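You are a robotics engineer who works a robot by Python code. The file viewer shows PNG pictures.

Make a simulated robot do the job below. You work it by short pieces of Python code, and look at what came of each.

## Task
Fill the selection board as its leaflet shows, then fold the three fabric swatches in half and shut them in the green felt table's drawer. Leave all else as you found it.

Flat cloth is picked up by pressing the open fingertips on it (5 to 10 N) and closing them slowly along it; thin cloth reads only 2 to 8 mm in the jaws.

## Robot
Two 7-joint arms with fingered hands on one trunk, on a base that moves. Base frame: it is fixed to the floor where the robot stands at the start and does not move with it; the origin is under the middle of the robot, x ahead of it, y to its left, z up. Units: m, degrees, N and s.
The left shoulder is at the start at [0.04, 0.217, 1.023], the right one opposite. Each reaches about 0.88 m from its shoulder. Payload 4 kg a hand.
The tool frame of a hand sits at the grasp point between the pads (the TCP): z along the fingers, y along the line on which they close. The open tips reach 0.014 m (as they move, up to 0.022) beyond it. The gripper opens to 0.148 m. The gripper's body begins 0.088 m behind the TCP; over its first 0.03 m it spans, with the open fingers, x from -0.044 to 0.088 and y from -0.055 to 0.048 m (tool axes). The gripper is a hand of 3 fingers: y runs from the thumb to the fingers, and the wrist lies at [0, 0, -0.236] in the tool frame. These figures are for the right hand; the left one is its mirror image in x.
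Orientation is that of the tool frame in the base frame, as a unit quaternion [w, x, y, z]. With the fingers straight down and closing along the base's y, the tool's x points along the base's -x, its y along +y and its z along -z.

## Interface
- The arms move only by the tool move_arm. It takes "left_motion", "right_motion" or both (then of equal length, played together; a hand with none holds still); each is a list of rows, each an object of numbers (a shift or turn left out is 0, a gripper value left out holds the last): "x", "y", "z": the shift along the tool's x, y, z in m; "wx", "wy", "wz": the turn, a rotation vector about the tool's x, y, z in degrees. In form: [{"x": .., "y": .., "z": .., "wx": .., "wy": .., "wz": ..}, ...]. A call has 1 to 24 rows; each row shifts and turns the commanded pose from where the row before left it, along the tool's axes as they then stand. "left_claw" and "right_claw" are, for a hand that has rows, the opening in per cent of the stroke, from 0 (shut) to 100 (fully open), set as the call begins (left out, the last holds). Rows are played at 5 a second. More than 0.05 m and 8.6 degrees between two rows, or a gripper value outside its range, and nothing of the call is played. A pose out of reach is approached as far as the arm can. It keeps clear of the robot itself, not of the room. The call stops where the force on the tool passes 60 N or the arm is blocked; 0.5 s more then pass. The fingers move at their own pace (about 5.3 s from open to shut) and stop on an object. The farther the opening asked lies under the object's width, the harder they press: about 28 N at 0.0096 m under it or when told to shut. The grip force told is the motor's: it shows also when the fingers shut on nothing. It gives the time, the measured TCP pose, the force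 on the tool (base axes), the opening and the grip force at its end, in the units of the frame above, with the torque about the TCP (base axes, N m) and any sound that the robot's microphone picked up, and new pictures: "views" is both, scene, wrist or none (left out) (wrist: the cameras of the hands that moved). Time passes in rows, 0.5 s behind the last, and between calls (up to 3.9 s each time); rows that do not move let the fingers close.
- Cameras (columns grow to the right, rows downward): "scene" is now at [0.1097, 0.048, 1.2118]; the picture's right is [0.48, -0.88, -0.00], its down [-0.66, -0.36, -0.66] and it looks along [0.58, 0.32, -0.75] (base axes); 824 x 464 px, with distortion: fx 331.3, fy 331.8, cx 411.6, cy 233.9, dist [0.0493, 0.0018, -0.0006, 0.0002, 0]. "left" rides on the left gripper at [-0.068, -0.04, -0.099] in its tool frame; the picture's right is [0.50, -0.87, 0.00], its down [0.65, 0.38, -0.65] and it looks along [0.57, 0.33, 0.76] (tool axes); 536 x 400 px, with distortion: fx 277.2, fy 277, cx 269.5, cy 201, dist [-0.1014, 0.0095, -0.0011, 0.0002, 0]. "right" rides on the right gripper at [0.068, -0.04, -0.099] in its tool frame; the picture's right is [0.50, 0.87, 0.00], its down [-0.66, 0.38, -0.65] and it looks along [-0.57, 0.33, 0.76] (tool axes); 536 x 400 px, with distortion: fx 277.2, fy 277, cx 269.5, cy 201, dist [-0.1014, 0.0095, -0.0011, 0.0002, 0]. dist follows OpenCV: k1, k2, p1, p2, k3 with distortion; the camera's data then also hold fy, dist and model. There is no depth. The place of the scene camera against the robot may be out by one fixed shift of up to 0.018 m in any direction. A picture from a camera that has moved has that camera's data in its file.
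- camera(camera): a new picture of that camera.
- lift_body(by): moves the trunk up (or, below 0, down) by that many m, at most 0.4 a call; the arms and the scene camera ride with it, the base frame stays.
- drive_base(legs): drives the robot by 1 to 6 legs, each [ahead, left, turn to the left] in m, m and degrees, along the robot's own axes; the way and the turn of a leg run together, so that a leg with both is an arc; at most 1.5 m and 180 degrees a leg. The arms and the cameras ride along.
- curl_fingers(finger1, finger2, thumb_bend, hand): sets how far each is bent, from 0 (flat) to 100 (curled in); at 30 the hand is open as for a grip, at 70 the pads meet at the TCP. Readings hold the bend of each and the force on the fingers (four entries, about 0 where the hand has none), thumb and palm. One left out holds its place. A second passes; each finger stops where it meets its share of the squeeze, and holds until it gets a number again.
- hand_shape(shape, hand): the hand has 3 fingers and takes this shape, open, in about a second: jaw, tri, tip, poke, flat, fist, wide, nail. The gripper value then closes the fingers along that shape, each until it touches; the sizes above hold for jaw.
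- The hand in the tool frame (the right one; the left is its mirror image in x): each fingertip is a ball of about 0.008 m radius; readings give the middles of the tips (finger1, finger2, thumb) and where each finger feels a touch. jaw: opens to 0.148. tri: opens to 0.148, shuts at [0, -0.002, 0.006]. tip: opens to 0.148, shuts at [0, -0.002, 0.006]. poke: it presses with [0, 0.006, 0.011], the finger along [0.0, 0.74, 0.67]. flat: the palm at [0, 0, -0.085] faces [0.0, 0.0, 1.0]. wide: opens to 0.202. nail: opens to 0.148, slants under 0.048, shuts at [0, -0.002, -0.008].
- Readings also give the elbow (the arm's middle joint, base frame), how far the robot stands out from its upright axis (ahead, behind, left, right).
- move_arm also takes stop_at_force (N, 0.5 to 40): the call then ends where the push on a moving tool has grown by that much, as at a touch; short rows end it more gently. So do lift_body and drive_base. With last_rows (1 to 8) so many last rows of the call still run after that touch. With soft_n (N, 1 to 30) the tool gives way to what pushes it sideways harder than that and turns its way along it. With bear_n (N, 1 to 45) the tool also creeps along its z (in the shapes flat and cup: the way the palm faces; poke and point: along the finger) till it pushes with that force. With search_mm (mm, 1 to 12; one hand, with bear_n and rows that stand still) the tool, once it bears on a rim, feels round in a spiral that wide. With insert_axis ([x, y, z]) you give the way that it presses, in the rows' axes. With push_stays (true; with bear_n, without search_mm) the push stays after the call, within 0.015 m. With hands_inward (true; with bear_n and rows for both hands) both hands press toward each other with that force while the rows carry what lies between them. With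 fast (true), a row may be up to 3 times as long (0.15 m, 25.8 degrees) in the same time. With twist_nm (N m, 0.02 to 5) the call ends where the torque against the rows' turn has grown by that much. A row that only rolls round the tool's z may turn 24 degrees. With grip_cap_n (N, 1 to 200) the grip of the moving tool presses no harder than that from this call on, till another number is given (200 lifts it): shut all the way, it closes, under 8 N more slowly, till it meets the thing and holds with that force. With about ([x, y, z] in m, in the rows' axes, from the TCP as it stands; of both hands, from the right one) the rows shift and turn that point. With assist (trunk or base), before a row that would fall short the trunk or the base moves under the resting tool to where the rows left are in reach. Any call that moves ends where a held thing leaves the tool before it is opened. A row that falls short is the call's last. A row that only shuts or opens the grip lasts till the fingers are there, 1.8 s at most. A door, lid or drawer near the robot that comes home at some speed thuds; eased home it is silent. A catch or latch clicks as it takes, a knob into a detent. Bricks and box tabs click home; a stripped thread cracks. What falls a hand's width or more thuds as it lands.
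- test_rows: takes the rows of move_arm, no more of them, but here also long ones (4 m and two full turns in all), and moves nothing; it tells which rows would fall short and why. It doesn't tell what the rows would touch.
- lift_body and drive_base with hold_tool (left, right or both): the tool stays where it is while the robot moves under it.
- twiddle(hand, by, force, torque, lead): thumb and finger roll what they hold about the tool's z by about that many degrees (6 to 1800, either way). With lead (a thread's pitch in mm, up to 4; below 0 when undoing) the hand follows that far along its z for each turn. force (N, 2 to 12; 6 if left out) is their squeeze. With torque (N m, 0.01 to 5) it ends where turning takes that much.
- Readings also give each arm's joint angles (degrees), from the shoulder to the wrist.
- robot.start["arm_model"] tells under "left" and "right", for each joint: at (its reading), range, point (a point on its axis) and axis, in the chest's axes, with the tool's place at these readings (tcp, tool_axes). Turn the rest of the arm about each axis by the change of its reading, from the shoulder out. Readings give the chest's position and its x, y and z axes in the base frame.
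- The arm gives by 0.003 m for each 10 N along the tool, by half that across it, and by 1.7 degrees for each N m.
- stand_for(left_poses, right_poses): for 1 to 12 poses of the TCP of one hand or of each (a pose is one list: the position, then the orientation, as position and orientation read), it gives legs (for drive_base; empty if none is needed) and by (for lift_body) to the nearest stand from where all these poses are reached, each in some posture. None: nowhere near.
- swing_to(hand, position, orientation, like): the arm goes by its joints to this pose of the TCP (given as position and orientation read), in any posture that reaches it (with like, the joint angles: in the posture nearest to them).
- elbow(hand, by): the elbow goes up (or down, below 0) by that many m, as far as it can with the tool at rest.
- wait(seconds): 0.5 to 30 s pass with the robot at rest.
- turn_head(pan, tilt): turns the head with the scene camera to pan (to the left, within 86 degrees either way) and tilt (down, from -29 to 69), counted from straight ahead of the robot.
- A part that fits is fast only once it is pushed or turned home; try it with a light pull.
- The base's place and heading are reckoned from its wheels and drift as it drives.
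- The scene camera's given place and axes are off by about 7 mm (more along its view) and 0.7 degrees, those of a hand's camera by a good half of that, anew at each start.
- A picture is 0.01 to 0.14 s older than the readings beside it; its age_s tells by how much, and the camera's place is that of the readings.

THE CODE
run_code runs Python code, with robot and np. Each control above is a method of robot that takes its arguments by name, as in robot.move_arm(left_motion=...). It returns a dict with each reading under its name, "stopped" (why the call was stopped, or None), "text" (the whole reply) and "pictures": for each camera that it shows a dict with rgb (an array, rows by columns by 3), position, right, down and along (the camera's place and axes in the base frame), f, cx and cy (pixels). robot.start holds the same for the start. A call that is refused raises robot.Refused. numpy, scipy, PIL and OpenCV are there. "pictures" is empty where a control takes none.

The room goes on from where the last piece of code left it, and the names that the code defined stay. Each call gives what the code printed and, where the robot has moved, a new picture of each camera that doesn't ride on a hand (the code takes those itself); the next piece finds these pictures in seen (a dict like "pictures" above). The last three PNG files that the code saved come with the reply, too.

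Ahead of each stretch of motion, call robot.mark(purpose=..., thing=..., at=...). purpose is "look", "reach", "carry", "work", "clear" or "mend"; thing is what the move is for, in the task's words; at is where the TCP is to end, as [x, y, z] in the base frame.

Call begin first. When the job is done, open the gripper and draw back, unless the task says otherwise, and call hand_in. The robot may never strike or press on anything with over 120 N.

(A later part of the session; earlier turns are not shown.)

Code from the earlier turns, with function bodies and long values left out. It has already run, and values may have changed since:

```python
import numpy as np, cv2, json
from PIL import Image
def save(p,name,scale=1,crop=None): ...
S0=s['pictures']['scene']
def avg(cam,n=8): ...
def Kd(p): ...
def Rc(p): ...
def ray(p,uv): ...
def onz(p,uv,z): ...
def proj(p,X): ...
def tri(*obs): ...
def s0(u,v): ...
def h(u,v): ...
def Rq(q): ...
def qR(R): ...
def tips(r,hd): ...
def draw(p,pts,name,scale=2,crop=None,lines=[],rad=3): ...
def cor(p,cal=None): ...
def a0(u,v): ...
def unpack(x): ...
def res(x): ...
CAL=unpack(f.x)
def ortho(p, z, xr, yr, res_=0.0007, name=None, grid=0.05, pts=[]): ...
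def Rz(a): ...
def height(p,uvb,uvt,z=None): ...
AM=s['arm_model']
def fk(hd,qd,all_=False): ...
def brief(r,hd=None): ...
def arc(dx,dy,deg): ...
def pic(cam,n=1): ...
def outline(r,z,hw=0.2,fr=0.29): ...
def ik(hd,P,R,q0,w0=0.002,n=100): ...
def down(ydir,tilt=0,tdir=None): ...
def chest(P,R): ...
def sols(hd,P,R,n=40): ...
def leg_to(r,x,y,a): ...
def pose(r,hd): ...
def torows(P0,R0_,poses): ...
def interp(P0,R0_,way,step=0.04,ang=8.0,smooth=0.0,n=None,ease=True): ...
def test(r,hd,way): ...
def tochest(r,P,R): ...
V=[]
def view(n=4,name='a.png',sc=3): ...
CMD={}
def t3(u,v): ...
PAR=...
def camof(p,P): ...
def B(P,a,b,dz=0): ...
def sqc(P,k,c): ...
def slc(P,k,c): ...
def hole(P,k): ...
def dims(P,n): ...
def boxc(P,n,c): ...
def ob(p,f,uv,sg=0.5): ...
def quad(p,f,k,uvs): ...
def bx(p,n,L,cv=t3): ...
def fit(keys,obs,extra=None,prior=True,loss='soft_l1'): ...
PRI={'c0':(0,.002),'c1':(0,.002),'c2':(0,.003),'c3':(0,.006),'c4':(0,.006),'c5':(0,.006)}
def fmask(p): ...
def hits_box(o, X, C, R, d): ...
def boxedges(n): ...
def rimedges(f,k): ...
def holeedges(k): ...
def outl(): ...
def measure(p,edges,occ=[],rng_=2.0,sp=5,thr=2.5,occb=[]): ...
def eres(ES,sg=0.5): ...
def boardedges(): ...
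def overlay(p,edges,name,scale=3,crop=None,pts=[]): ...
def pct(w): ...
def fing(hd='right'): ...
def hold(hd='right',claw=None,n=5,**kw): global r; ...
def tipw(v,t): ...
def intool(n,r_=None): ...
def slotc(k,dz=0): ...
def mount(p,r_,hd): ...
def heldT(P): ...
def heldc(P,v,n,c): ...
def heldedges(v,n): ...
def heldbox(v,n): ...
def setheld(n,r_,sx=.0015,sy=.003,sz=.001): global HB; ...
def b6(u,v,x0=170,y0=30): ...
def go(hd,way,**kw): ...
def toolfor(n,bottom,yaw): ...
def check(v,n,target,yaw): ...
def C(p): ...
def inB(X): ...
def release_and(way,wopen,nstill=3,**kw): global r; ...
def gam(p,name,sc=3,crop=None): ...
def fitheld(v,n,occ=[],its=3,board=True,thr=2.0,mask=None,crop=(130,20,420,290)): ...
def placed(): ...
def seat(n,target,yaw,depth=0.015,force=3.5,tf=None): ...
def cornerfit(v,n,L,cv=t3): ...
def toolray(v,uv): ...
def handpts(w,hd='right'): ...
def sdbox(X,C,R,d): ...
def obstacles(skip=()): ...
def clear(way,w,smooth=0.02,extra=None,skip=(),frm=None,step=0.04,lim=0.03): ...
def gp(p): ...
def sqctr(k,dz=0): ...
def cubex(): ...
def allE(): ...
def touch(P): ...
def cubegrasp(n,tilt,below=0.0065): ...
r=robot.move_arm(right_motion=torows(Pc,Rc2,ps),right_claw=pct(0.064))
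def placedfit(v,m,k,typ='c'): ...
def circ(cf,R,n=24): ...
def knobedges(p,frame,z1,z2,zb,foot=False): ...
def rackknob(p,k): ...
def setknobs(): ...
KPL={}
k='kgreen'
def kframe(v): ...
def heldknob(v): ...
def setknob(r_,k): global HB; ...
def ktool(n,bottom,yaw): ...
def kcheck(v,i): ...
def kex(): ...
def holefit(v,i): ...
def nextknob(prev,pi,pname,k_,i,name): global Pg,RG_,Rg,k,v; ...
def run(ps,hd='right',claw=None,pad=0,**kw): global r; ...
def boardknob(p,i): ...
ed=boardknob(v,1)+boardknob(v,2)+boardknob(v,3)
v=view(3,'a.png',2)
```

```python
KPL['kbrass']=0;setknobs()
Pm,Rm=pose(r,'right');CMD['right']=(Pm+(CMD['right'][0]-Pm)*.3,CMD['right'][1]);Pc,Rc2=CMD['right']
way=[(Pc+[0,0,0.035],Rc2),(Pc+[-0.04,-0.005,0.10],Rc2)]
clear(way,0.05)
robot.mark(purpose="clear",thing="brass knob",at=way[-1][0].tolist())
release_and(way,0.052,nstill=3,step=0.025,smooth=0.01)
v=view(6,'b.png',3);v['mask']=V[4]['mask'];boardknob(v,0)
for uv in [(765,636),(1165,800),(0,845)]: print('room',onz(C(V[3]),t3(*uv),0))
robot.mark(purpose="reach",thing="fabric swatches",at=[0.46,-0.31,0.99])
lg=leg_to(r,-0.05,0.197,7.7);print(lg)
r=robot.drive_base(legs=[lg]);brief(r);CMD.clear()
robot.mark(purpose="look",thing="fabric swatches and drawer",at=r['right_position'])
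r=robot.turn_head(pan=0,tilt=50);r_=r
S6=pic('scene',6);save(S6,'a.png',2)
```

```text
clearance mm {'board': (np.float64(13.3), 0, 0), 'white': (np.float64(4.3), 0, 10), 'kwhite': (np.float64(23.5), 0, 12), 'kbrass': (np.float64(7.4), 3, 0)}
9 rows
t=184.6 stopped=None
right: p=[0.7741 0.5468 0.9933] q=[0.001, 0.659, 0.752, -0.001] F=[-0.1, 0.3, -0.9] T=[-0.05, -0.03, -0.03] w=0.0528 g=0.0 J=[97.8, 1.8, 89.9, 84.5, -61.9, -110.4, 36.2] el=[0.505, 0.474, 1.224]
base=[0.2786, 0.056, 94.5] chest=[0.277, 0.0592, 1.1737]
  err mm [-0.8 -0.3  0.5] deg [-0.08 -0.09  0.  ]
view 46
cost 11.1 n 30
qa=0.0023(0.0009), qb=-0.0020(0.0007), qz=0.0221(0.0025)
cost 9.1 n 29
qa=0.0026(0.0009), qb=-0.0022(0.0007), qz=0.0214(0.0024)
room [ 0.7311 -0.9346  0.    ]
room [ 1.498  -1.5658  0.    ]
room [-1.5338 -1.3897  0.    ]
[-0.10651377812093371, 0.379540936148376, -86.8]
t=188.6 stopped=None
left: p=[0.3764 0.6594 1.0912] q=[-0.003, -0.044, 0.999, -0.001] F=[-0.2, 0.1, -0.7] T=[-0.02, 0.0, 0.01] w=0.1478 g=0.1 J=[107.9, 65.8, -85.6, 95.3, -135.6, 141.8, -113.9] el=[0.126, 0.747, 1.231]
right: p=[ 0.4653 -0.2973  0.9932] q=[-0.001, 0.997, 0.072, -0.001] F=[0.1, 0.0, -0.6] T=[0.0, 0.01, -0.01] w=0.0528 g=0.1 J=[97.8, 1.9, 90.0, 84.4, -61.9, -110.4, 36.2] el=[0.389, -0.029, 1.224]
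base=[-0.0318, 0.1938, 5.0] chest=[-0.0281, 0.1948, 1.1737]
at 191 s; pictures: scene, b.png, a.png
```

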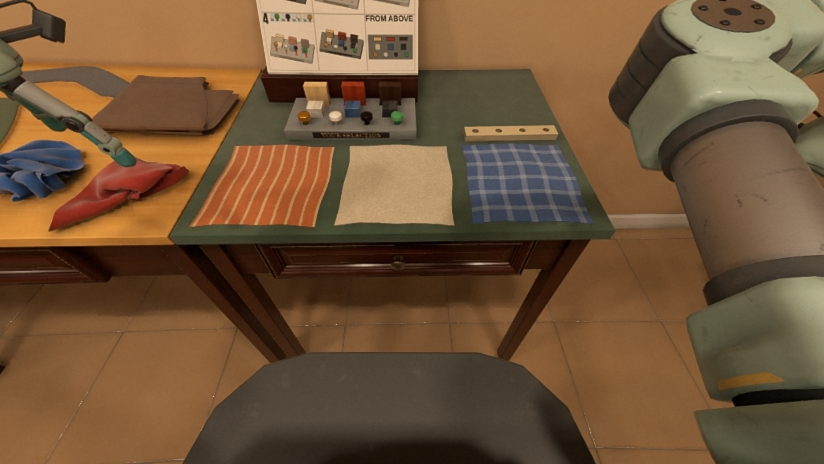

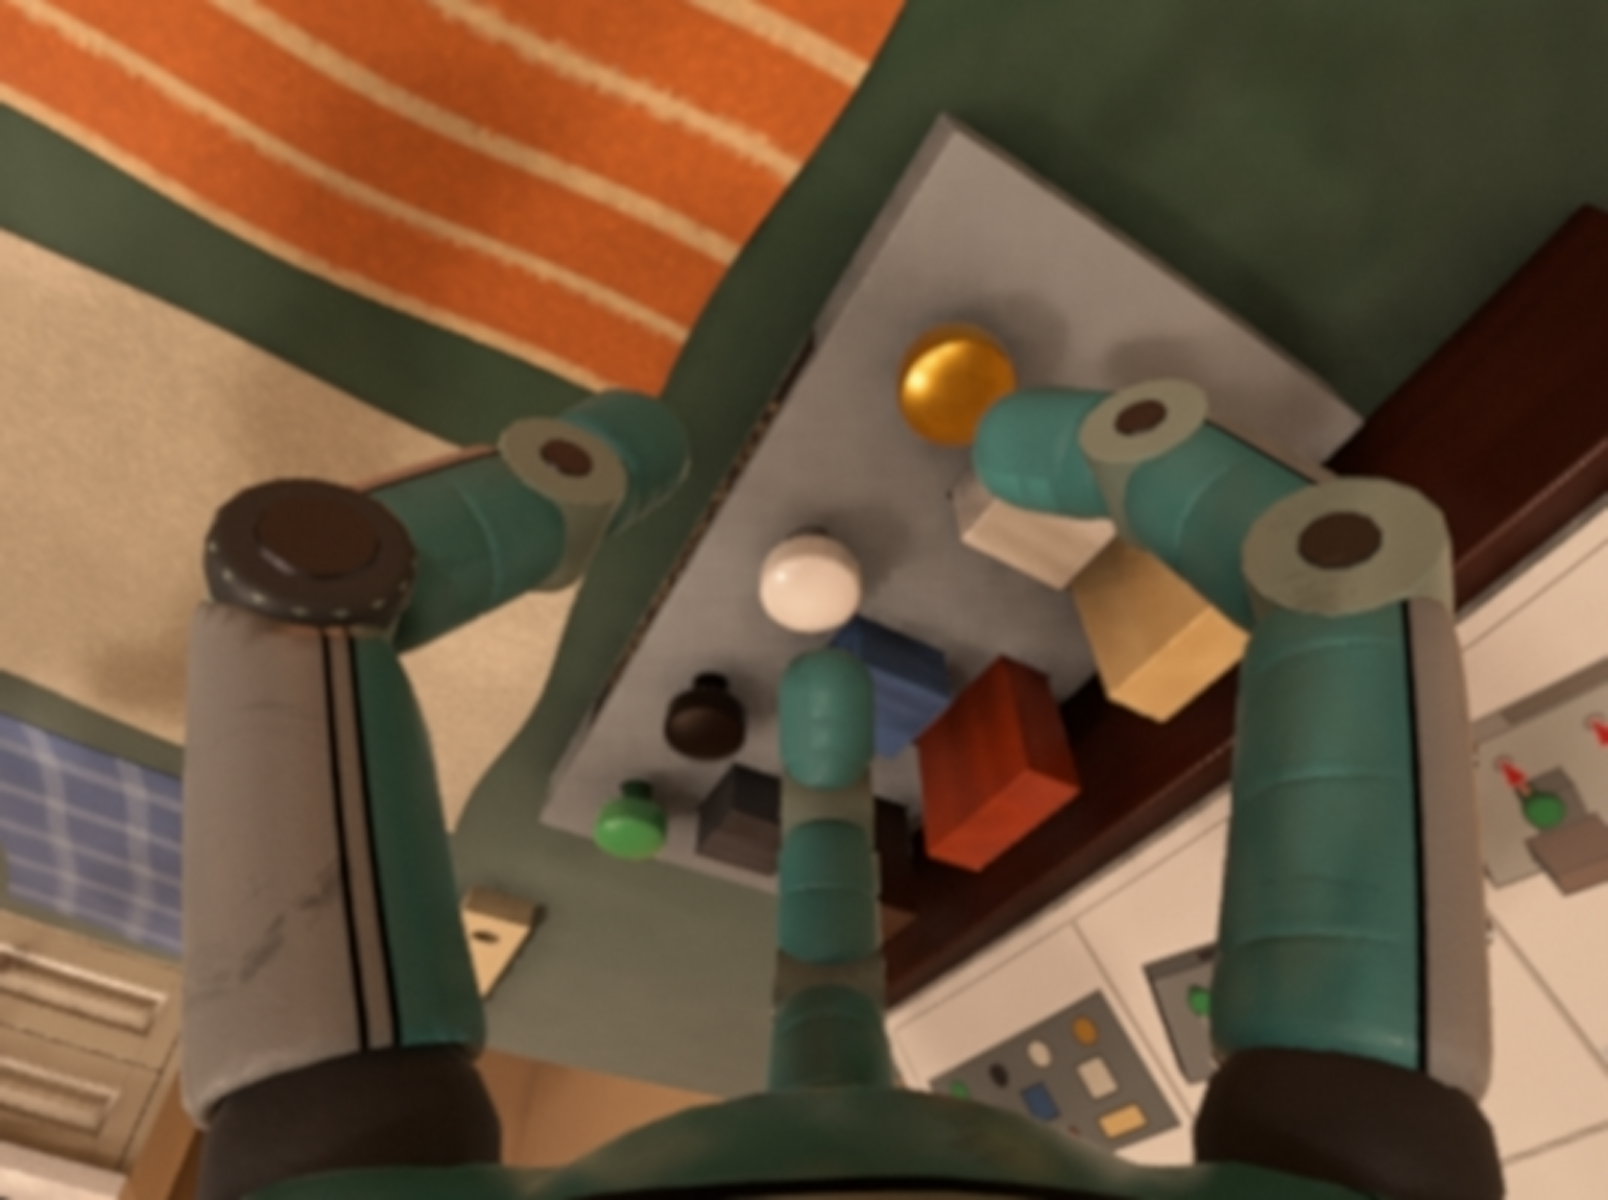

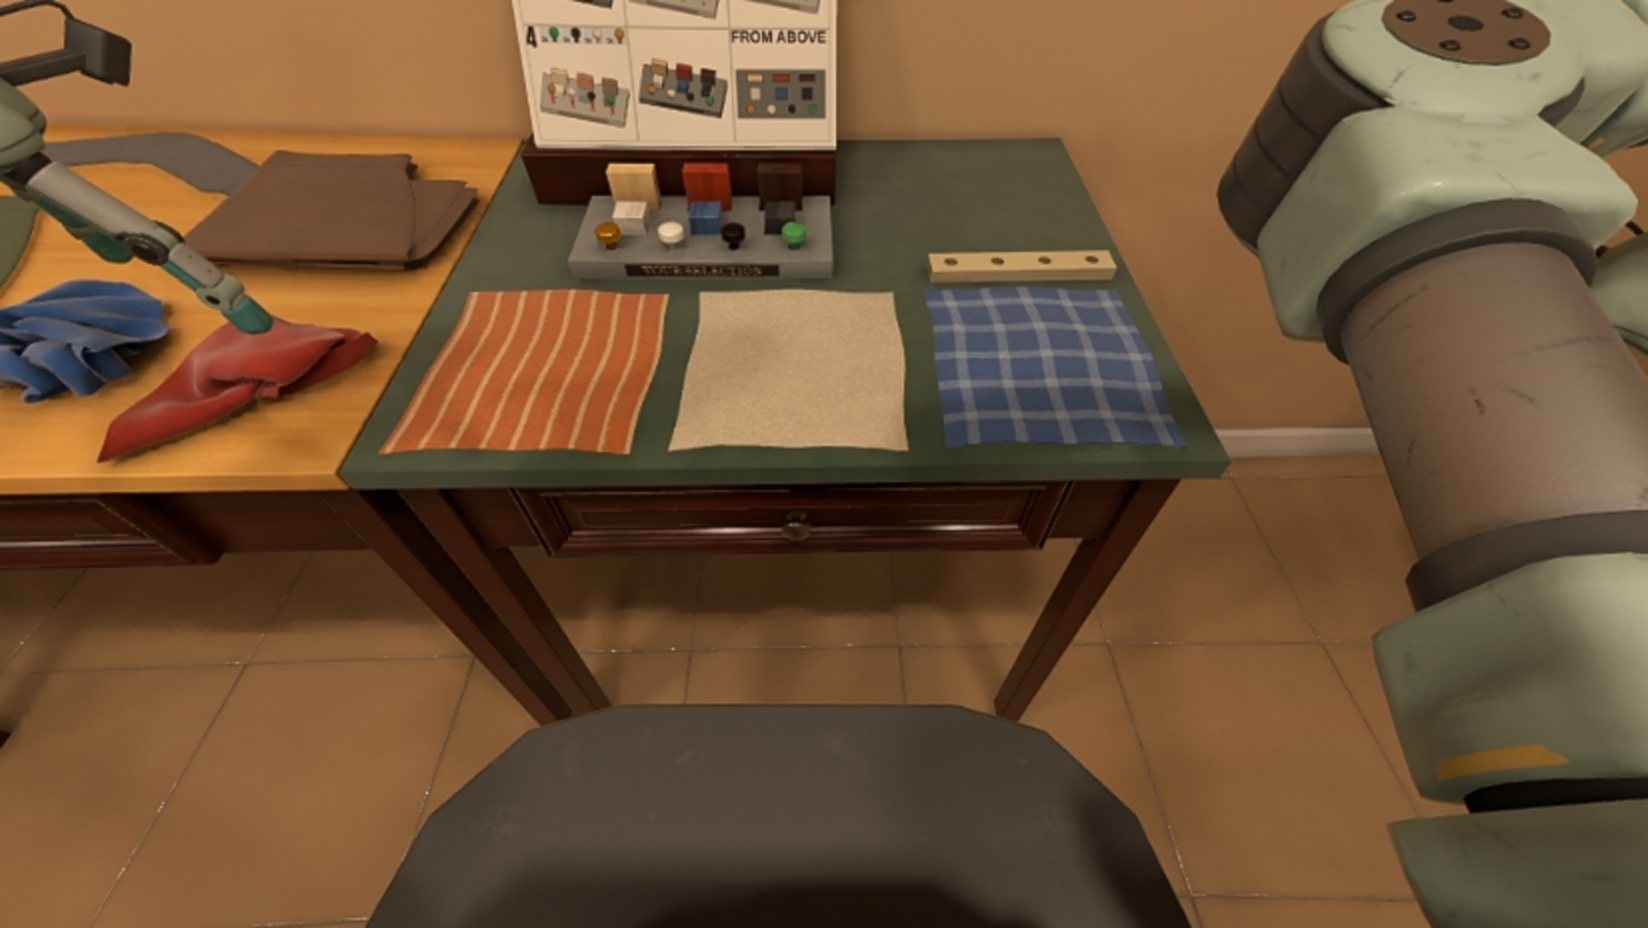

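```python
import inspect
print(r['text'])
S7=robot.camera(camera='scene')
print(S7.keys())
print(S7['text'])
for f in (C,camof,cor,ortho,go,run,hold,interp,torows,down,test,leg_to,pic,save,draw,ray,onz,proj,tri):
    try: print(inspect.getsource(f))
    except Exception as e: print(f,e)
```

```text
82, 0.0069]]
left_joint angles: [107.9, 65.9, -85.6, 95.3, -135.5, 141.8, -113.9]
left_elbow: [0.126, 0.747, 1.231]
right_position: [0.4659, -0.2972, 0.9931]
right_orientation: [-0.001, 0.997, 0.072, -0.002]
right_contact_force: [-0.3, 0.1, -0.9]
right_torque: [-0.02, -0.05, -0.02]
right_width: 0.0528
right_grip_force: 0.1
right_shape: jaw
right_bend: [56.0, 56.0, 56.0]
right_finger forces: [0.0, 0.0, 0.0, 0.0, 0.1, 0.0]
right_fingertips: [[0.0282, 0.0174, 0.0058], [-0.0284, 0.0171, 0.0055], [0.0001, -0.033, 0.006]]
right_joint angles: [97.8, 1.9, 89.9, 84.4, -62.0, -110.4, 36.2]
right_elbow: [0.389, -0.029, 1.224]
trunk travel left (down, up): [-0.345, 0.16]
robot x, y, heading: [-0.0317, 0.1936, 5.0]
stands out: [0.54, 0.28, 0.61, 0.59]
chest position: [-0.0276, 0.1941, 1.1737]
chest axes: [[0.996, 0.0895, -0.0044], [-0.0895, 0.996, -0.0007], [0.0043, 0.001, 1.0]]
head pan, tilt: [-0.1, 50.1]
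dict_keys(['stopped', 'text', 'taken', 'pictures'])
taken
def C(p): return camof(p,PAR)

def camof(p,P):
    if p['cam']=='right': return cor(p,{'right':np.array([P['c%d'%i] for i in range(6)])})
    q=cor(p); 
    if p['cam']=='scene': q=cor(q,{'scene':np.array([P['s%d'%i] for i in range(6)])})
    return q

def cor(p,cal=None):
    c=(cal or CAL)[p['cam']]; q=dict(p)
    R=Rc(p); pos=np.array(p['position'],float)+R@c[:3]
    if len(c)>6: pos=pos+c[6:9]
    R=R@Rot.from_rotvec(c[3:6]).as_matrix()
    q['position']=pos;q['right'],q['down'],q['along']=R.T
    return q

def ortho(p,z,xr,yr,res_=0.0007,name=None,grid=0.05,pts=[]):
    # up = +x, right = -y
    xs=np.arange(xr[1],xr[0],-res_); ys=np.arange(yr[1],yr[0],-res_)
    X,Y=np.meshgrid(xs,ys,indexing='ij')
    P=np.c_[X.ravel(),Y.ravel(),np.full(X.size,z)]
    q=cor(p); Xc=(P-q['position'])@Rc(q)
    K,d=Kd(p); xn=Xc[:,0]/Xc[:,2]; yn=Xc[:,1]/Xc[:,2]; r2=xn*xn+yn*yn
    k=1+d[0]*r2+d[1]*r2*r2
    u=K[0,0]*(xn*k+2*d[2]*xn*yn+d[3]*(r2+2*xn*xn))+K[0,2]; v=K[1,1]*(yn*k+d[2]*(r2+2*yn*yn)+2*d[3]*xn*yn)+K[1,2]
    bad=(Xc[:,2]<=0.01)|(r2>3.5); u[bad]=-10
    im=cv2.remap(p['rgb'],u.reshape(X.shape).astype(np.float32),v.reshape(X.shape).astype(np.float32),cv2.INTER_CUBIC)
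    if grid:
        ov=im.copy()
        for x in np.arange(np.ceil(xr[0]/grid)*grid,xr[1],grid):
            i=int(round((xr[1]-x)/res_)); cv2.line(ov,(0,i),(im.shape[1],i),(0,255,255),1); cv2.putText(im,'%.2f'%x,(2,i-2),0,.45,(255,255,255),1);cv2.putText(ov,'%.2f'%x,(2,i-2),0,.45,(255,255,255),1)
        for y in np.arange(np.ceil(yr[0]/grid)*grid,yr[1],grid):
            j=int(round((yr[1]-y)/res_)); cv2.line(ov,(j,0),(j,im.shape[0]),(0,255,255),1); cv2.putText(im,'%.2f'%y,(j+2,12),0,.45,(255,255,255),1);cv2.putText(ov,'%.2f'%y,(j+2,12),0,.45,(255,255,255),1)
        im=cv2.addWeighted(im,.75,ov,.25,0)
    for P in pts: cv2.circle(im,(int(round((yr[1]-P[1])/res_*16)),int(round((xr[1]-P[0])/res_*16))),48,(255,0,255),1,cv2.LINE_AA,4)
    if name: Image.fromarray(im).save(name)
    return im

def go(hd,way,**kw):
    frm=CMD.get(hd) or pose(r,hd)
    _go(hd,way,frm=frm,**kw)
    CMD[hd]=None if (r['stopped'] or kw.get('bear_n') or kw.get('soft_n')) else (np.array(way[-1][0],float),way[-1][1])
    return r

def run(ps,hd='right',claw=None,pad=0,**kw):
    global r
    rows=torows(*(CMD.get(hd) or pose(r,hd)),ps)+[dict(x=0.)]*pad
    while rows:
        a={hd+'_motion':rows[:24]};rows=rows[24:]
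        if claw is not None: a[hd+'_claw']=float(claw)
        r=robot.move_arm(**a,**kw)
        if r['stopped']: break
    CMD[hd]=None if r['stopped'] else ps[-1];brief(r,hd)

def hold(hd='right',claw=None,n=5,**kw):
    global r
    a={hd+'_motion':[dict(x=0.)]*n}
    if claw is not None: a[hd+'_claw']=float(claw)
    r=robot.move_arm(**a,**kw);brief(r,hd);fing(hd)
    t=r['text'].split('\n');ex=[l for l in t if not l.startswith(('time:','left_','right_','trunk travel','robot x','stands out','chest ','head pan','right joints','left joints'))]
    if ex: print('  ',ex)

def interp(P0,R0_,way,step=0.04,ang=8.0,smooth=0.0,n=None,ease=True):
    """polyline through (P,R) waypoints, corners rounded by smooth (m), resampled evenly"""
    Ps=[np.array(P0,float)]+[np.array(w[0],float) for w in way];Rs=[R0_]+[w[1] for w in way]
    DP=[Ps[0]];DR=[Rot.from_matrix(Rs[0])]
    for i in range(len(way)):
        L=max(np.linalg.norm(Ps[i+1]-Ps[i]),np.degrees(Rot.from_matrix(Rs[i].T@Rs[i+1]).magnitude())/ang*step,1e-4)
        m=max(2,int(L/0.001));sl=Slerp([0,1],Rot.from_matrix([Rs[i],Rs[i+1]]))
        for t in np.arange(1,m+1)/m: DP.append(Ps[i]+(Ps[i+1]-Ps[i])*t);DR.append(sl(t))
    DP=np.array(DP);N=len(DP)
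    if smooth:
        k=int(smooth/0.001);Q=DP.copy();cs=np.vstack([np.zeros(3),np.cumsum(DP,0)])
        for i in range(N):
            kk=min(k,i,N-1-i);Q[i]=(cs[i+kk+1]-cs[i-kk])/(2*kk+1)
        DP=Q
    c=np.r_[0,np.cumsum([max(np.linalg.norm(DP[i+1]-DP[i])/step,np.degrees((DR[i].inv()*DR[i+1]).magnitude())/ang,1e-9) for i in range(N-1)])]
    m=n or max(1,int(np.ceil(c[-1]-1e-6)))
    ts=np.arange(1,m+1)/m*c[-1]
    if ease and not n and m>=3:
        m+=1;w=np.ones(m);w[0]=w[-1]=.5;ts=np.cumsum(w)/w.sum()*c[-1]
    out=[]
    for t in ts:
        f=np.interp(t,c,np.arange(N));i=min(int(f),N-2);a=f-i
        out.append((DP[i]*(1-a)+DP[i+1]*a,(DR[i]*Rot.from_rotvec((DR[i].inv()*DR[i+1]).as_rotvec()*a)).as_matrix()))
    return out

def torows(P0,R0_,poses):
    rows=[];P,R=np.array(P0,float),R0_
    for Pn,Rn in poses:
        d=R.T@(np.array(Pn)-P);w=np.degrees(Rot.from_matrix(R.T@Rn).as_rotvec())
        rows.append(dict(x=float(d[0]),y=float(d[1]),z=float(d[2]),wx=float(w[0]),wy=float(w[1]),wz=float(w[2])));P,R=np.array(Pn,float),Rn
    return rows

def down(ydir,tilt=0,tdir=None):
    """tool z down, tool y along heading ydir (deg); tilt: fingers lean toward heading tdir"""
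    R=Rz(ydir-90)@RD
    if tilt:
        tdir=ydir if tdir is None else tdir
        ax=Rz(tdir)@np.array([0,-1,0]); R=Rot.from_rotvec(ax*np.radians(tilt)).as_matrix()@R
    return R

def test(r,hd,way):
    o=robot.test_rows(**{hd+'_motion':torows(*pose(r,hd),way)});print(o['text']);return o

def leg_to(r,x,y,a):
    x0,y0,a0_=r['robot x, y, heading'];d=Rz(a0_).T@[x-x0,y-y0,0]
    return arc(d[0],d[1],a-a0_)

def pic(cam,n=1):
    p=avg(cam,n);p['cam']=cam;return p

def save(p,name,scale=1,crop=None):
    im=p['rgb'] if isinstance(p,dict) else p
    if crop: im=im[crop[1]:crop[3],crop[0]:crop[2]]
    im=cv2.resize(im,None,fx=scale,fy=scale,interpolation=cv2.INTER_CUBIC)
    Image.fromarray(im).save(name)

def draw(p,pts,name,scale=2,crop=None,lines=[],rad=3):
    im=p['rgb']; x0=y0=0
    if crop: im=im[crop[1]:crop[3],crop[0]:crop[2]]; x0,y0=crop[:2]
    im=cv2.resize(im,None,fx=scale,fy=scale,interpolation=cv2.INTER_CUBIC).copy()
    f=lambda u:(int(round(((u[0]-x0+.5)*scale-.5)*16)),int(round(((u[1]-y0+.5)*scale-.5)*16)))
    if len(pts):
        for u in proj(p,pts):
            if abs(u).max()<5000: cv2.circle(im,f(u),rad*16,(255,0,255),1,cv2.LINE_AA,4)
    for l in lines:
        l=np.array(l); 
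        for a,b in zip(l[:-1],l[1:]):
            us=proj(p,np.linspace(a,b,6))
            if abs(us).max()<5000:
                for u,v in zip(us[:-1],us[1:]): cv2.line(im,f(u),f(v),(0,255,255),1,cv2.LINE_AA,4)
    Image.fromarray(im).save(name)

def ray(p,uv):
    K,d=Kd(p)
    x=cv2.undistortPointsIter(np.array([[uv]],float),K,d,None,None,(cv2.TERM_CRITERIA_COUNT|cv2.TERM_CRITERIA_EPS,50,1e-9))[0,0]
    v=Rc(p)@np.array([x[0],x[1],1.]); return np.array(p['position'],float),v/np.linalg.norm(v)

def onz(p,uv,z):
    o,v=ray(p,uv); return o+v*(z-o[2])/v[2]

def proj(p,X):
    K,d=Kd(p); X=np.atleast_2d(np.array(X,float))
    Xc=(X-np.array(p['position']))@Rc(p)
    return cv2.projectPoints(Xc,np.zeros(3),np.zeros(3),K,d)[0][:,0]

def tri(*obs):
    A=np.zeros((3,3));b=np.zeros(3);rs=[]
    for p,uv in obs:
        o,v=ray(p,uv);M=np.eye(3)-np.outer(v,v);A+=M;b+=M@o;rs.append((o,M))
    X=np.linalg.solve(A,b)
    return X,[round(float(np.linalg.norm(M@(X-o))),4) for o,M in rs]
at 191 s; pictures: none, as the robot has not moved
```

```python
S7=pic('scene',6)
save(S7,'a.png',2)
print(CAL, {k:PAR[k] for k in PAR if k[0]=='s' and len(k)==2})
print({k:S7[k] for k in S7 if k!='rgb'})
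ortho(S7,0.84,(0.3,1.05),(-0.35,0.85),0.0009,'b.png')
```

```text
{'scene': array([ 0.0021,  0.001 , -0.0107, -0.0118,  0.0009, -0.0051, -0.0043, -0.0124, -0.0016]), 'left': array([ 0.0002, -0.0022, -0.0038,  0.0032, -0.0002,  0.0024]), 'right': array([-0.0022,  0.0004, -0.0027, -0.0014, -0.0073,  0.0018])} {'sp': np.float64(0.09989327718321848), 'sq': np.float64(0.04180672762981997), 'sa': np.float64(0.051945607625070125), 'sl': np.float64(0.061878719351382554), 'st': np.float64(0.025679037205087418), 's0': np.float64(-0.0007873653655090544), 's1': np.float64(0.0037213307994126608), 's2': np.float64(-0.002250183950358366), 's3': np.float64(0.006105873304881637), 's4': np.float64(0.003504977015767213), 's5': np.float64(-0.0014343856929012386)}
{'position': array([0.0865, 0.2043, 1.3599]), 'right': array([ 0.0871, -0.9962,  0.0007]), 'down': array([-0.7666, -0.0674, -0.6386]), 'along': array([ 0.6362,  0.0551, -0.7695]), 'f': 331.3, 'cx': 411.6, 'cy': 233.9, 'fy': 331.8, 'dist': array([ 0.0493,  0.0018, -0.0006,  0.0002,  0.    ]), 'model': 'radial', 'age_s': 0.031, 'cam': 'scene'}
at 191 s; pictures: a.png, b.png
```

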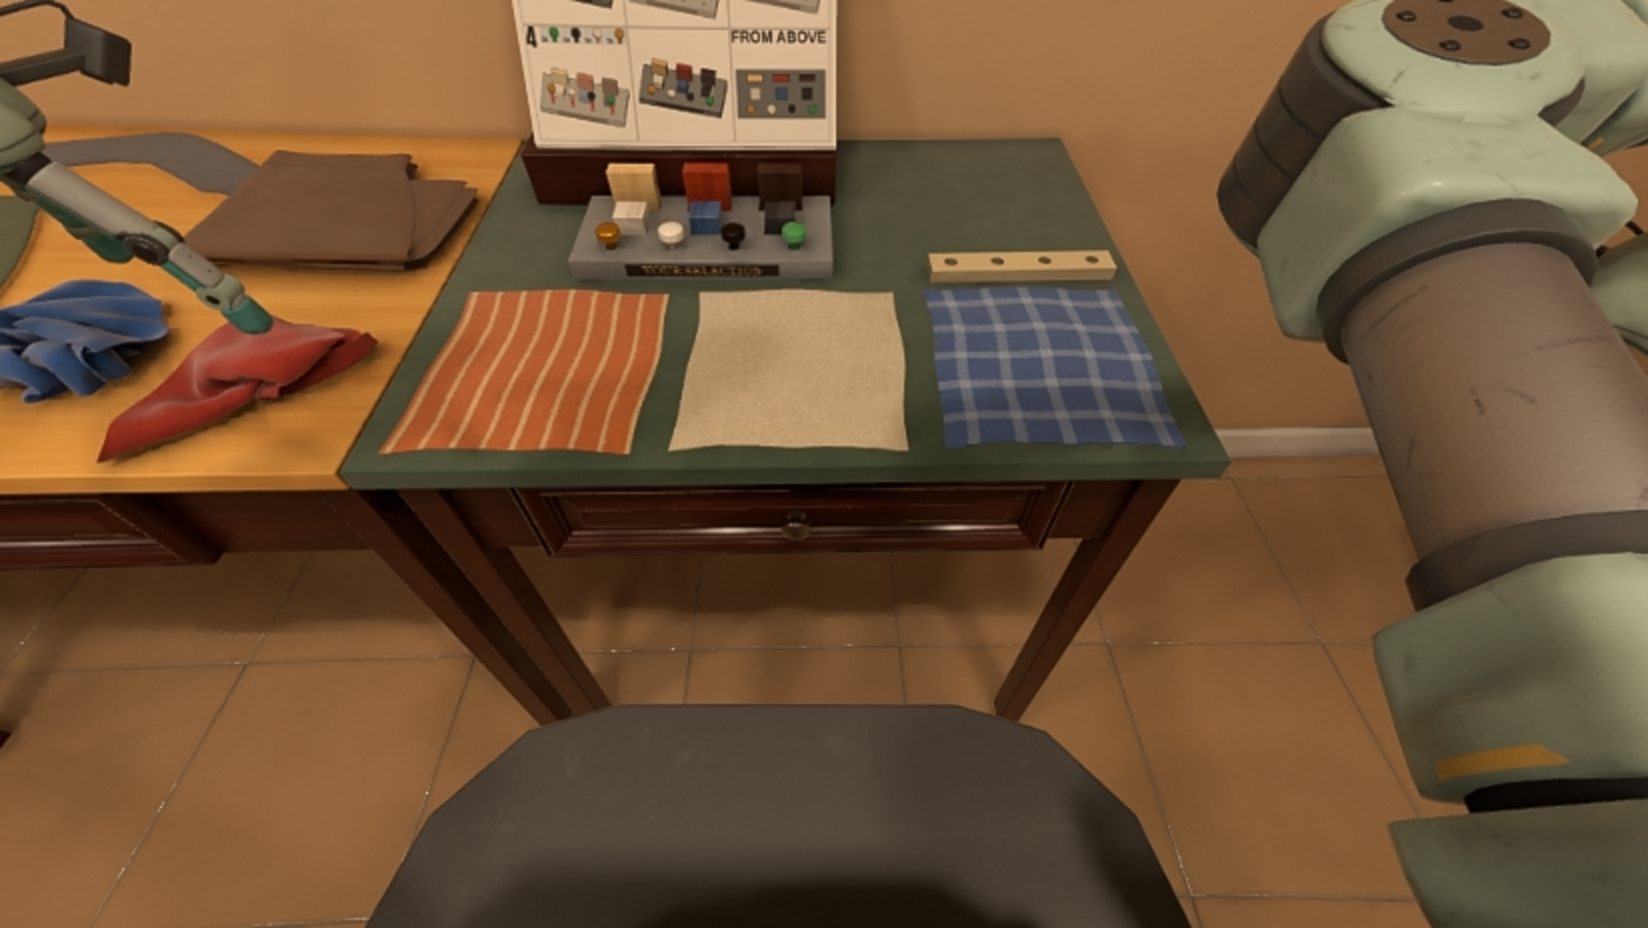

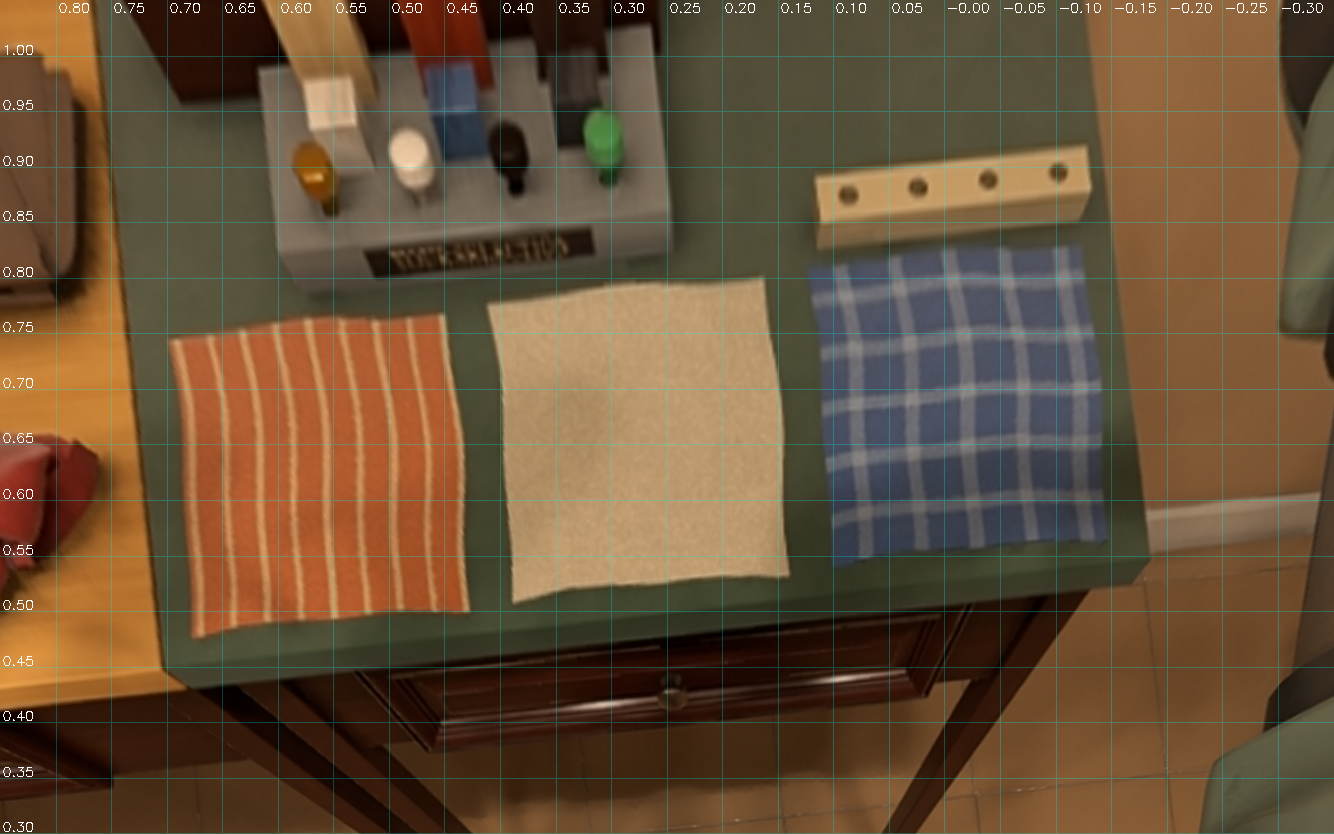

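```python
print({k:S0[k] for k in S0 if k!='rgb'})
save(S0,'a.png',2)
L7=pic('left',3);R7=pic('right',3)
Image.fromarray(np.hstack([cv2.resize(L7['rgb'],None,fx=1.5,fy=1.5),cv2.resize(R7['rgb'],None,fx=1.5,fy=1.5)])).save('b.png')
print(proj(cor(S7),tips(r,'left'))*2+.5, proj(C(S7),tips(r,'left'))*2+.5, proj(S7,tips(r,'left'))*2+.5)
def torob(P,b): return Rz(b[2]).T@(np.array(P)-[b[0],b[1],0])
b=r['robot x, y, heading']
for uv in [(612,706),(955,705),(530,731),(1045,732),(435,812),(1137,815)]:
    print(uv,[torob(onz(cor(S7),h(*uv),z),b).round(3) for z in (0.3,0.6,0.8,0.9,1.0)])
for uv in [(393,321),(432,328),(530,375),(600,412),(345,342),(295,398)]:
    print(uv,[(onz(cor(S0),uv,z)).round(3) for z in (0.3,0.6,0.8,0.9,1.0)])
print(robot.start['text'])
```

```text
{'position': array([0.1097, 0.048 , 1.2118]), 'right': array([ 0.4777, -0.8785, -0.0006]), 'down': array([-0.6566, -0.3566, -0.6646]), 'along': array([ 0.5837,  0.3178, -0.7472]), 'f': 331.3, 'cx': 411.6, 'cy': 233.9, 'fy': 331.8, 'dist': array([ 0.0493,  0.0018, -0.0006,  0.0002,  0.    ]), 'model': 'radial', 'age_s': 0.045, 'cam': 'scene'}
[[115.9825 253.8203]
 [-73.0098 400.7912]
 [251.353  325.3362]] [[117.2234 252.3193]
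 [-72.0446 397.148 ]
 [252.4805 323.3452]] [[121.3175 270.555 ]
 [-74.5245 423.8569]
 [259.3746 342.9887]]
(612, 706) [array([0.481, 0.319, 0.3  ]), array([0.376, 0.225, 0.6  ]), array([0.305, 0.163, 0.8  ]), array([0.27 , 0.132, 0.9  ]), array([0.235, 0.101, 1.   ])]
(955, 705) [array([ 0.485, -0.227,  0.3  ]), array([ 0.378, -0.167,  0.6  ]), array([ 0.307, -0.127,  0.8  ]), array([ 0.271, -0.107,  0.9  ]), array([ 0.236, -0.087,  1.   ])]
(530, 731) [array([0.444, 0.436, 0.3  ]), array([0.349, 0.31 , 0.6  ]), array([0.285, 0.225, 0.8  ]), array([0.254, 0.183, 0.9  ]), array([0.222, 0.141, 1.   ])]
(1045, 732) [array([ 0.445, -0.361,  0.3  ]), array([ 0.35 , -0.263,  0.6  ]), array([ 0.286, -0.198,  0.8  ]), array([ 0.254, -0.166,  0.9  ]), array([ 0.222, -0.133,  1.   ])]
(435, 812) [array([0.335, 0.537, 0.3  ]), array([0.271, 0.382, 0.6  ]), array([0.228, 0.278, 0.8  ]), array([0.206, 0.227, 0.9  ]), array([0.184, 0.175, 1.   ])]
(1137, 815) [array([ 0.333, -0.467,  0.3  ]), array([ 0.269, -0.339,  0.6  ]), array([ 0.227, -0.254,  0.8  ]), array([ 0.205, -0.212,  0.9  ]), array([ 0.184, -0.169,  1.   ])]
(393, 321) [array([0.472, 0.294, 0.3  ]), array([0.35 , 0.208, 0.6  ]), array([0.269, 0.15 , 0.8  ]), array([0.229, 0.121, 0.9  ]), array([0.188, 0.093, 1.   ])]
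(432, 328) [array([0.509, 0.182, 0.3  ]), array([0.375, 0.132, 0.6  ]), array([0.286, 0.099, 0.8  ]), array([0.241, 0.083, 0.9  ]), array([0.196, 0.066, 1.   ])]
(530, 375) [array([ 0.517, -0.103,  0.3  ]), array([ 0.381, -0.059,  0.6  ]), array([ 0.29, -0.03,  0.8 ]), array([ 0.244, -0.016,  0.9  ]), array([ 0.199, -0.001,  1.   ])]
(600, 412) [array([ 0.516, -0.274,  0.3  ]), array([ 0.38 , -0.174,  0.6  ]), array([ 0.289, -0.108,  0.8  ]), array([ 0.244, -0.075,  0.9  ]), array([ 0.198, -0.042,  1.   ])]
(345, 342) [array([0.352, 0.381, 0.3  ]), array([0.27 , 0.266, 0.6  ]), array([0.214, 0.19 , 0.8  ]), array([0.187, 0.151, 0.9  ]), array([0.159, 0.113, 1.   ])]
(295, 398) [array([0.175, 0.405, 0.3  ]), array([0.15 , 0.282, 0.6  ]), array([0.134, 0.2  , 0.8  ]), array([0.126, 0.16 , 0.9  ]), array([0.117, 0.119, 1.   ])]
time: 0.0
left_position: [0.4491, 0.4277, 0.9376]
left_orientation: [-0.002, 0.0, 1.0, -0.001]
left_contact_force: [0.0, 0.0, 0.0]
left_torque: [0.0, 0.0, 0.0]
left_width: 0.1478
left_grip_force: 0.1
left_shape: jaw
left_bend: [30.0, 30.0, 30.0]
left_finger forces: [0.1, 0.0, 0.1, 0.0, 0.0, 0.0]
left_fingertips: [[-0.0711, 0.0402, 0.0063], [0.0712, 0.0413, 0.0057], [0.0002, -0.082, 0.0069]]
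left_joint angles: [107.3, 65.8, -85.1, 95.5, -135.6, 141.6, -113.5]
left_elbow: [0.208, 0.537, 1.078]
right_position: [0.4522, -0.0139, 0.8618]
right_orientation: [0.0, 0.0, 1.0, 0.0]
right_contact_force: [0.0, 0.0, 0.0]
right_torque: [0.0, 0.0, 0.0]
right_width: 0.1478
right_grip_force: 0.2
right_shape: jaw
right_bend: [30.0, 30.0, 30.0]
right_finger forces: [0.1, 0.1, 0.0, 0.0, 0.0, 0.1]
right_fingertips: [[0.0712, 0.0413, 0.006], [-0.0713, 0.0415, 0.0057], [-0.0003, -0.0815, 0.006]]
right_joint angles: [110.2, 15.2, -102.9, 100.9, -100.8, 95.1, 143.2]
right_elbow: [0.38, -0.284, 1.141]
trunk travel left (down, up): [-0.193, 0.313]
robot x, y, heading: [-0.0052, 0.0009, -0.1]
stands out: [0.54, 0.28, 0.61, 0.34]
chest position: [0.0044, 0.0018, 1.0223]
chest axes: [[1.0, 0.0, -0.0043], [0.0, 1.0, -0.0017], [0.0043, 0.0017, 1.0]]
head pan, tilt: [28.5, 48.1]
at 191 s; pictures: a.png, b.png
```

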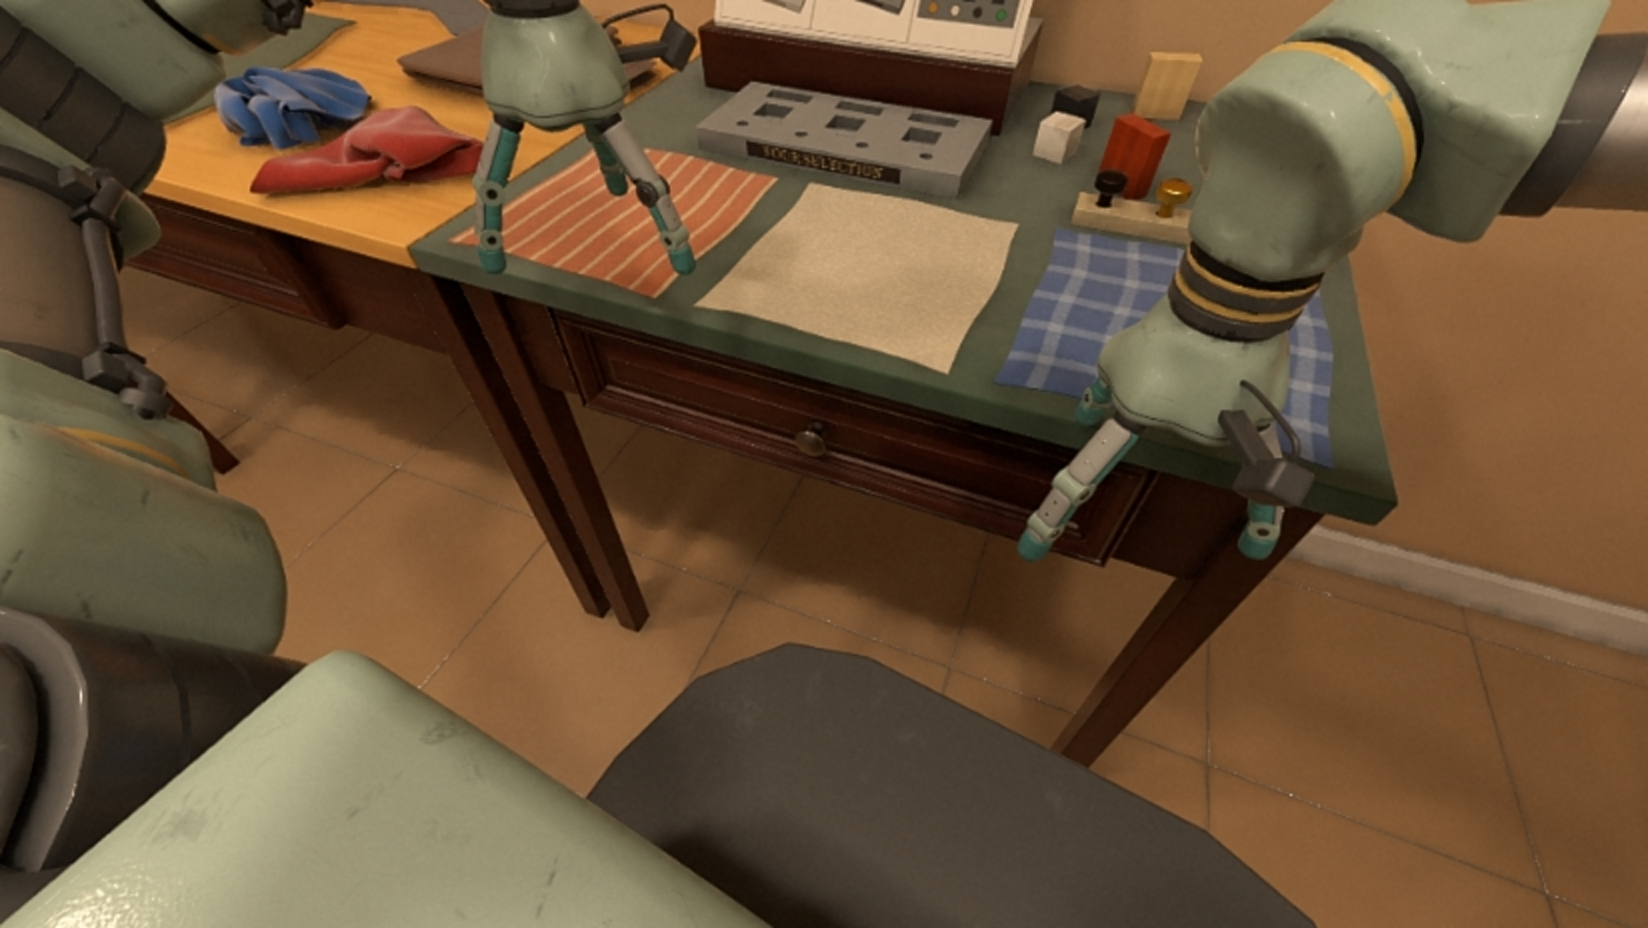

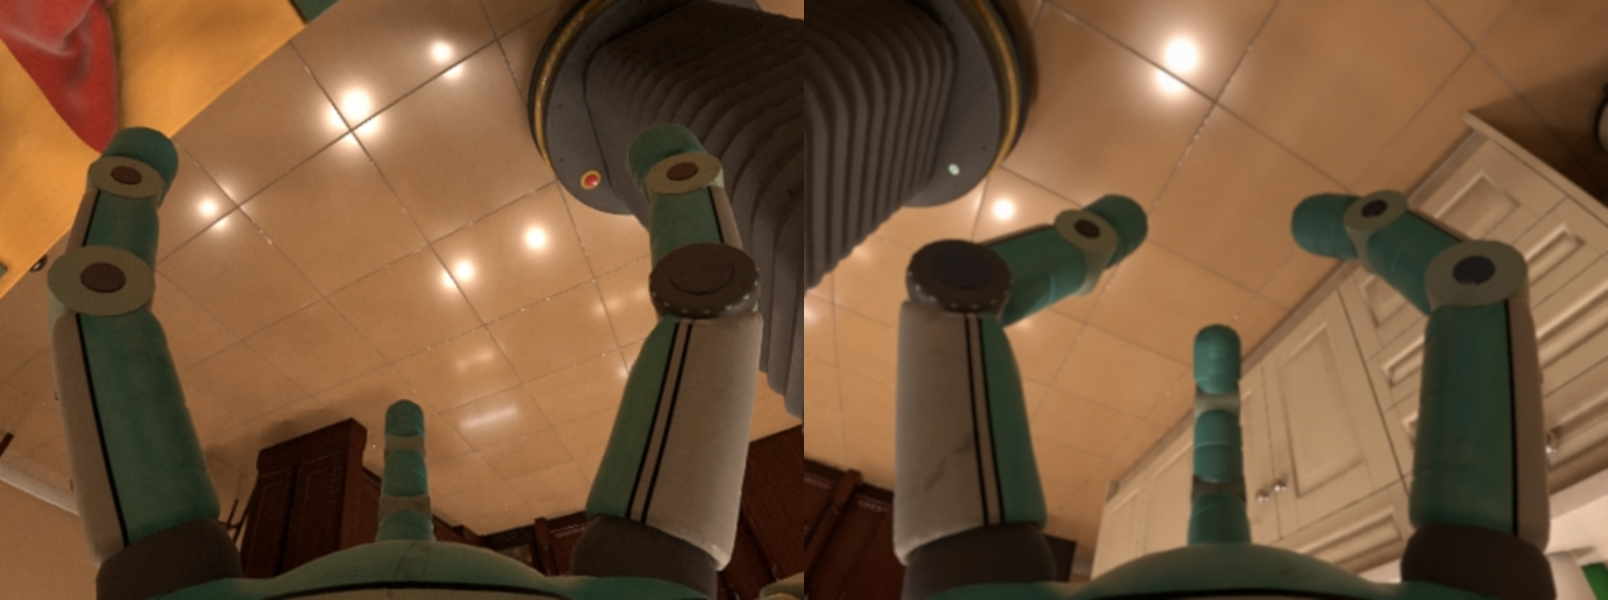

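```python
def fromrob(P,b): return np.array(P)@Rz(b[2]).T+[b[0],b[1],0]
rim=[(370,928),(435,812),(530,731),(612,706),(955,705),(1045,732),(1137,815),(1190,928)]
for z7 in (0.96,):
    P=np.array([onz(cor(S7),h(*uv),z7) for uv in rim]); print(np.array([torob(p,b) for p in P]).round(3))
    lines=[P]+[[p,[p[0],p[1],0.25]] for p in P]+[np.c_[P[:,:2],np.full(len(P),z)] for z in (0.25,0.73)]
    circ=lambda z,rr:fromrob([[rr*np.cos(a),rr*np.sin(a),z] for a in np.linspace(0,2*np.pi,37)],b)
    lines+=[circ(0.2,0.28)]
    def vis(p,l): 
        l=np.array(l);Xc=(l-p['position'])@Rc(p);return (Xc[:,2]>0.02).all() and (np.hypot(Xc[:,0],Xc[:,1])/Xc[:,2]<1.6).all()
    def segs(p,lines):
        o=[]
        for l in lines:
            l=np.array(l,float)
            for a,c in zip(l[:-1],l[1:]):
                q=np.linspace(a,c,9)
                o+=[[x,y] for x,y in zip(q[:-1],q[1:]) if vis(p,[x,y])]
        return o
    draw(cor(L7),[],'a.png',2,lines=segs(cor(L7),lines));draw(cor(R7),[],'b.png',2,lines=segs(cor(R7),lines))
print(AM['right']['range'],AM['left']['range']);print(np.array(AM['right']['point']),np.array(AM['right']['axis']))
# reach of the left hand, straight ahead
for yd in (180,270):
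  for x in (0.62,0.64,0.65,0.66,0.67,0.68):
    P=fromrob([x,0.085,0.853],b)
    o=robot.test_rows(left_motion=torows(*pose(r,'left'),[(fromrob([0.5,0.3,1.0],b),down(185)),(P+[0,0,.05],down(yd+5)),(P,down(yd+5))]));print(yd,x,o['text'][:400])
```

```text
[[ 0.143  0.207  0.96 ]
 [ 0.193  0.196  0.96 ]
 [ 0.235  0.158  0.96 ]
 [ 0.249  0.113  0.96 ]
 [ 0.25  -0.095  0.96 ]
 [ 0.235 -0.146  0.96 ]
 [ 0.192 -0.186  0.96 ]
 [ 0.144 -0.196  0.96 ]]
[[-66.0, 170.0], [-23.0, 147.0], [-147.0, 147.0], [2.0, 144.0], [-164.0, 164.0], [-164.0, 164.0], [-172.0, 172.0]] [[-66.0, 170.0], [-23.0, 147.0], [-147.0, 147.0], [2.0, 144.0], [-164.0, 164.0], [-164.0, 164.0], [-172.0, 172.0]]
[[ 0.0356 -0.1482  0.0007]
 [ 0.0356 -0.2183  0.0006]
 [ 0.1347 -0.247   0.0376]
 [ 0.3754 -0.2857  0.1203]
 [ 0.4163 -0.2016  0.1136]
 [ 0.4428 -0.0176  0.0797]
 [ 0.4433 -0.0175  0.0247]] [[ 0.     -1.     -0.0017]
 [ 0.35    0.0016 -0.9368]
 [ 0.9042 -0.262   0.3374]
 [-0.2867  0.2134  0.934 ]
 [ 0.1403  0.9737 -0.1794]
 [-0.6893  0.5201 -0.5044]
 [ 0.0084  0.0031 -1.    ]]
180 0.62 every row is in reach
left fingertips at the last pose, as now bent (base frame): [[0.531, 0.398, 0.849], [0.544, 0.257, 0.849], [0.66, 0.338, 0.849]]
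180 0.64 every row is in reach
left fingertips at the last pose, as now bent (base frame): [[0.551, 0.4, 0.849], [0.564, 0.259, 0.849], [0.68, 0.34, 0.849]]
180 0.65 every row is in reach
left fingertips at the last pose, as now bent (base frame): [[0.561, 0.401, 0.849], [0.573, 0.26, 0.849], [0.69, 0.341, 0.849]]
180 0.66 every row is in reach
left fingertips at the last pose, as now bent (base frame): [[0.571, 0.402, 0.849], [0.583, 0.26, 0.849], [0.7, 0.342, 0.849]]
180 0.67 left hand would fall short: row 3 (row 3: the arm is stretched; short by 0.018 m and 0.0 degrees; the last pose is in reach with the trunk moved by -0.05 m; with assist the robot looks for a place from which the rows are in reach)
left fingertips at the last pose, as now bent (base frame): [[0.581, 0.403, 0.849], [0.593, 0.261, 0.849], [0.71, 0.343, 0.849]]
180 0.68 left hand would fall short: row 2, 3 (row 2: the arm is stretched; short by 0.012 m and 0.0 degrees; no clear posture reaches the last pose from here; it does with the base 0.1 m ahead and 0.0 to the left; it does with the tool turned by [3.0, -30.0, 0.0] degrees about the base axes; with assist the robot looks for a place from which the rows are in reach)
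left fingertips at the last pose, as now 
270 0.62 every row is in reach
left fingertips at the last pose, as now bent (base frame): [[0.511, 0.284, 0.849], [0.653, 0.297, 0.849], [0.571, 0.413, 0.849]]
270 0.64 every row is in reach
left fingertips at the last pose, as now bent (base frame): [[0.531, 0.286, 0.849], [0.672, 0.298, 0.849], [0.591, 0.415, 0.849]]
270 0.65 every row is in reach
left fingertips at the last pose, as now bent (base frame): [[0.541, 0.287, 0.849], [0.682, 0.299, 0.849], [0.601, 0.416, 0.849]]
270 0.66 every row is in reach
left fingertips at the last pose, as now bent (base frame): [[0.551, 0.288, 0.849], [0.692, 0.3, 0.849], [0.611, 0.416, 0.849]]
270 0.67 left hand would fall short: row 3 (row 3: the arm is stretched; short by 0.02 m and 0.0 degrees; the last pose is in reach with the trunk moved by -0.05 m; with assist the robot looks for a place from which the rows are in reach)
left fingertips at the last pose, as now bent (base frame): [[0.561, 0.289, 0.849], [0.702, 0.301, 0.849], [0.621, 0.417, 0.849]]
270 0.68 left hand would fall short: row 2, 3 (row 2: the arm is stretched; short by 0.011 m and 3.0 degrees; no clear posture reaches the last pose from here; it does with the base 0.1 m ahead and 0.0 to the left; it does with the tool turned by [3.0, -30.0, 0.0] degrees about the base axes; with assist the robot looks for a place from which the rows are in reach)
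left fingertips at the last pose, as now
at 191 s; pictures: scene, a.png, b.png
```

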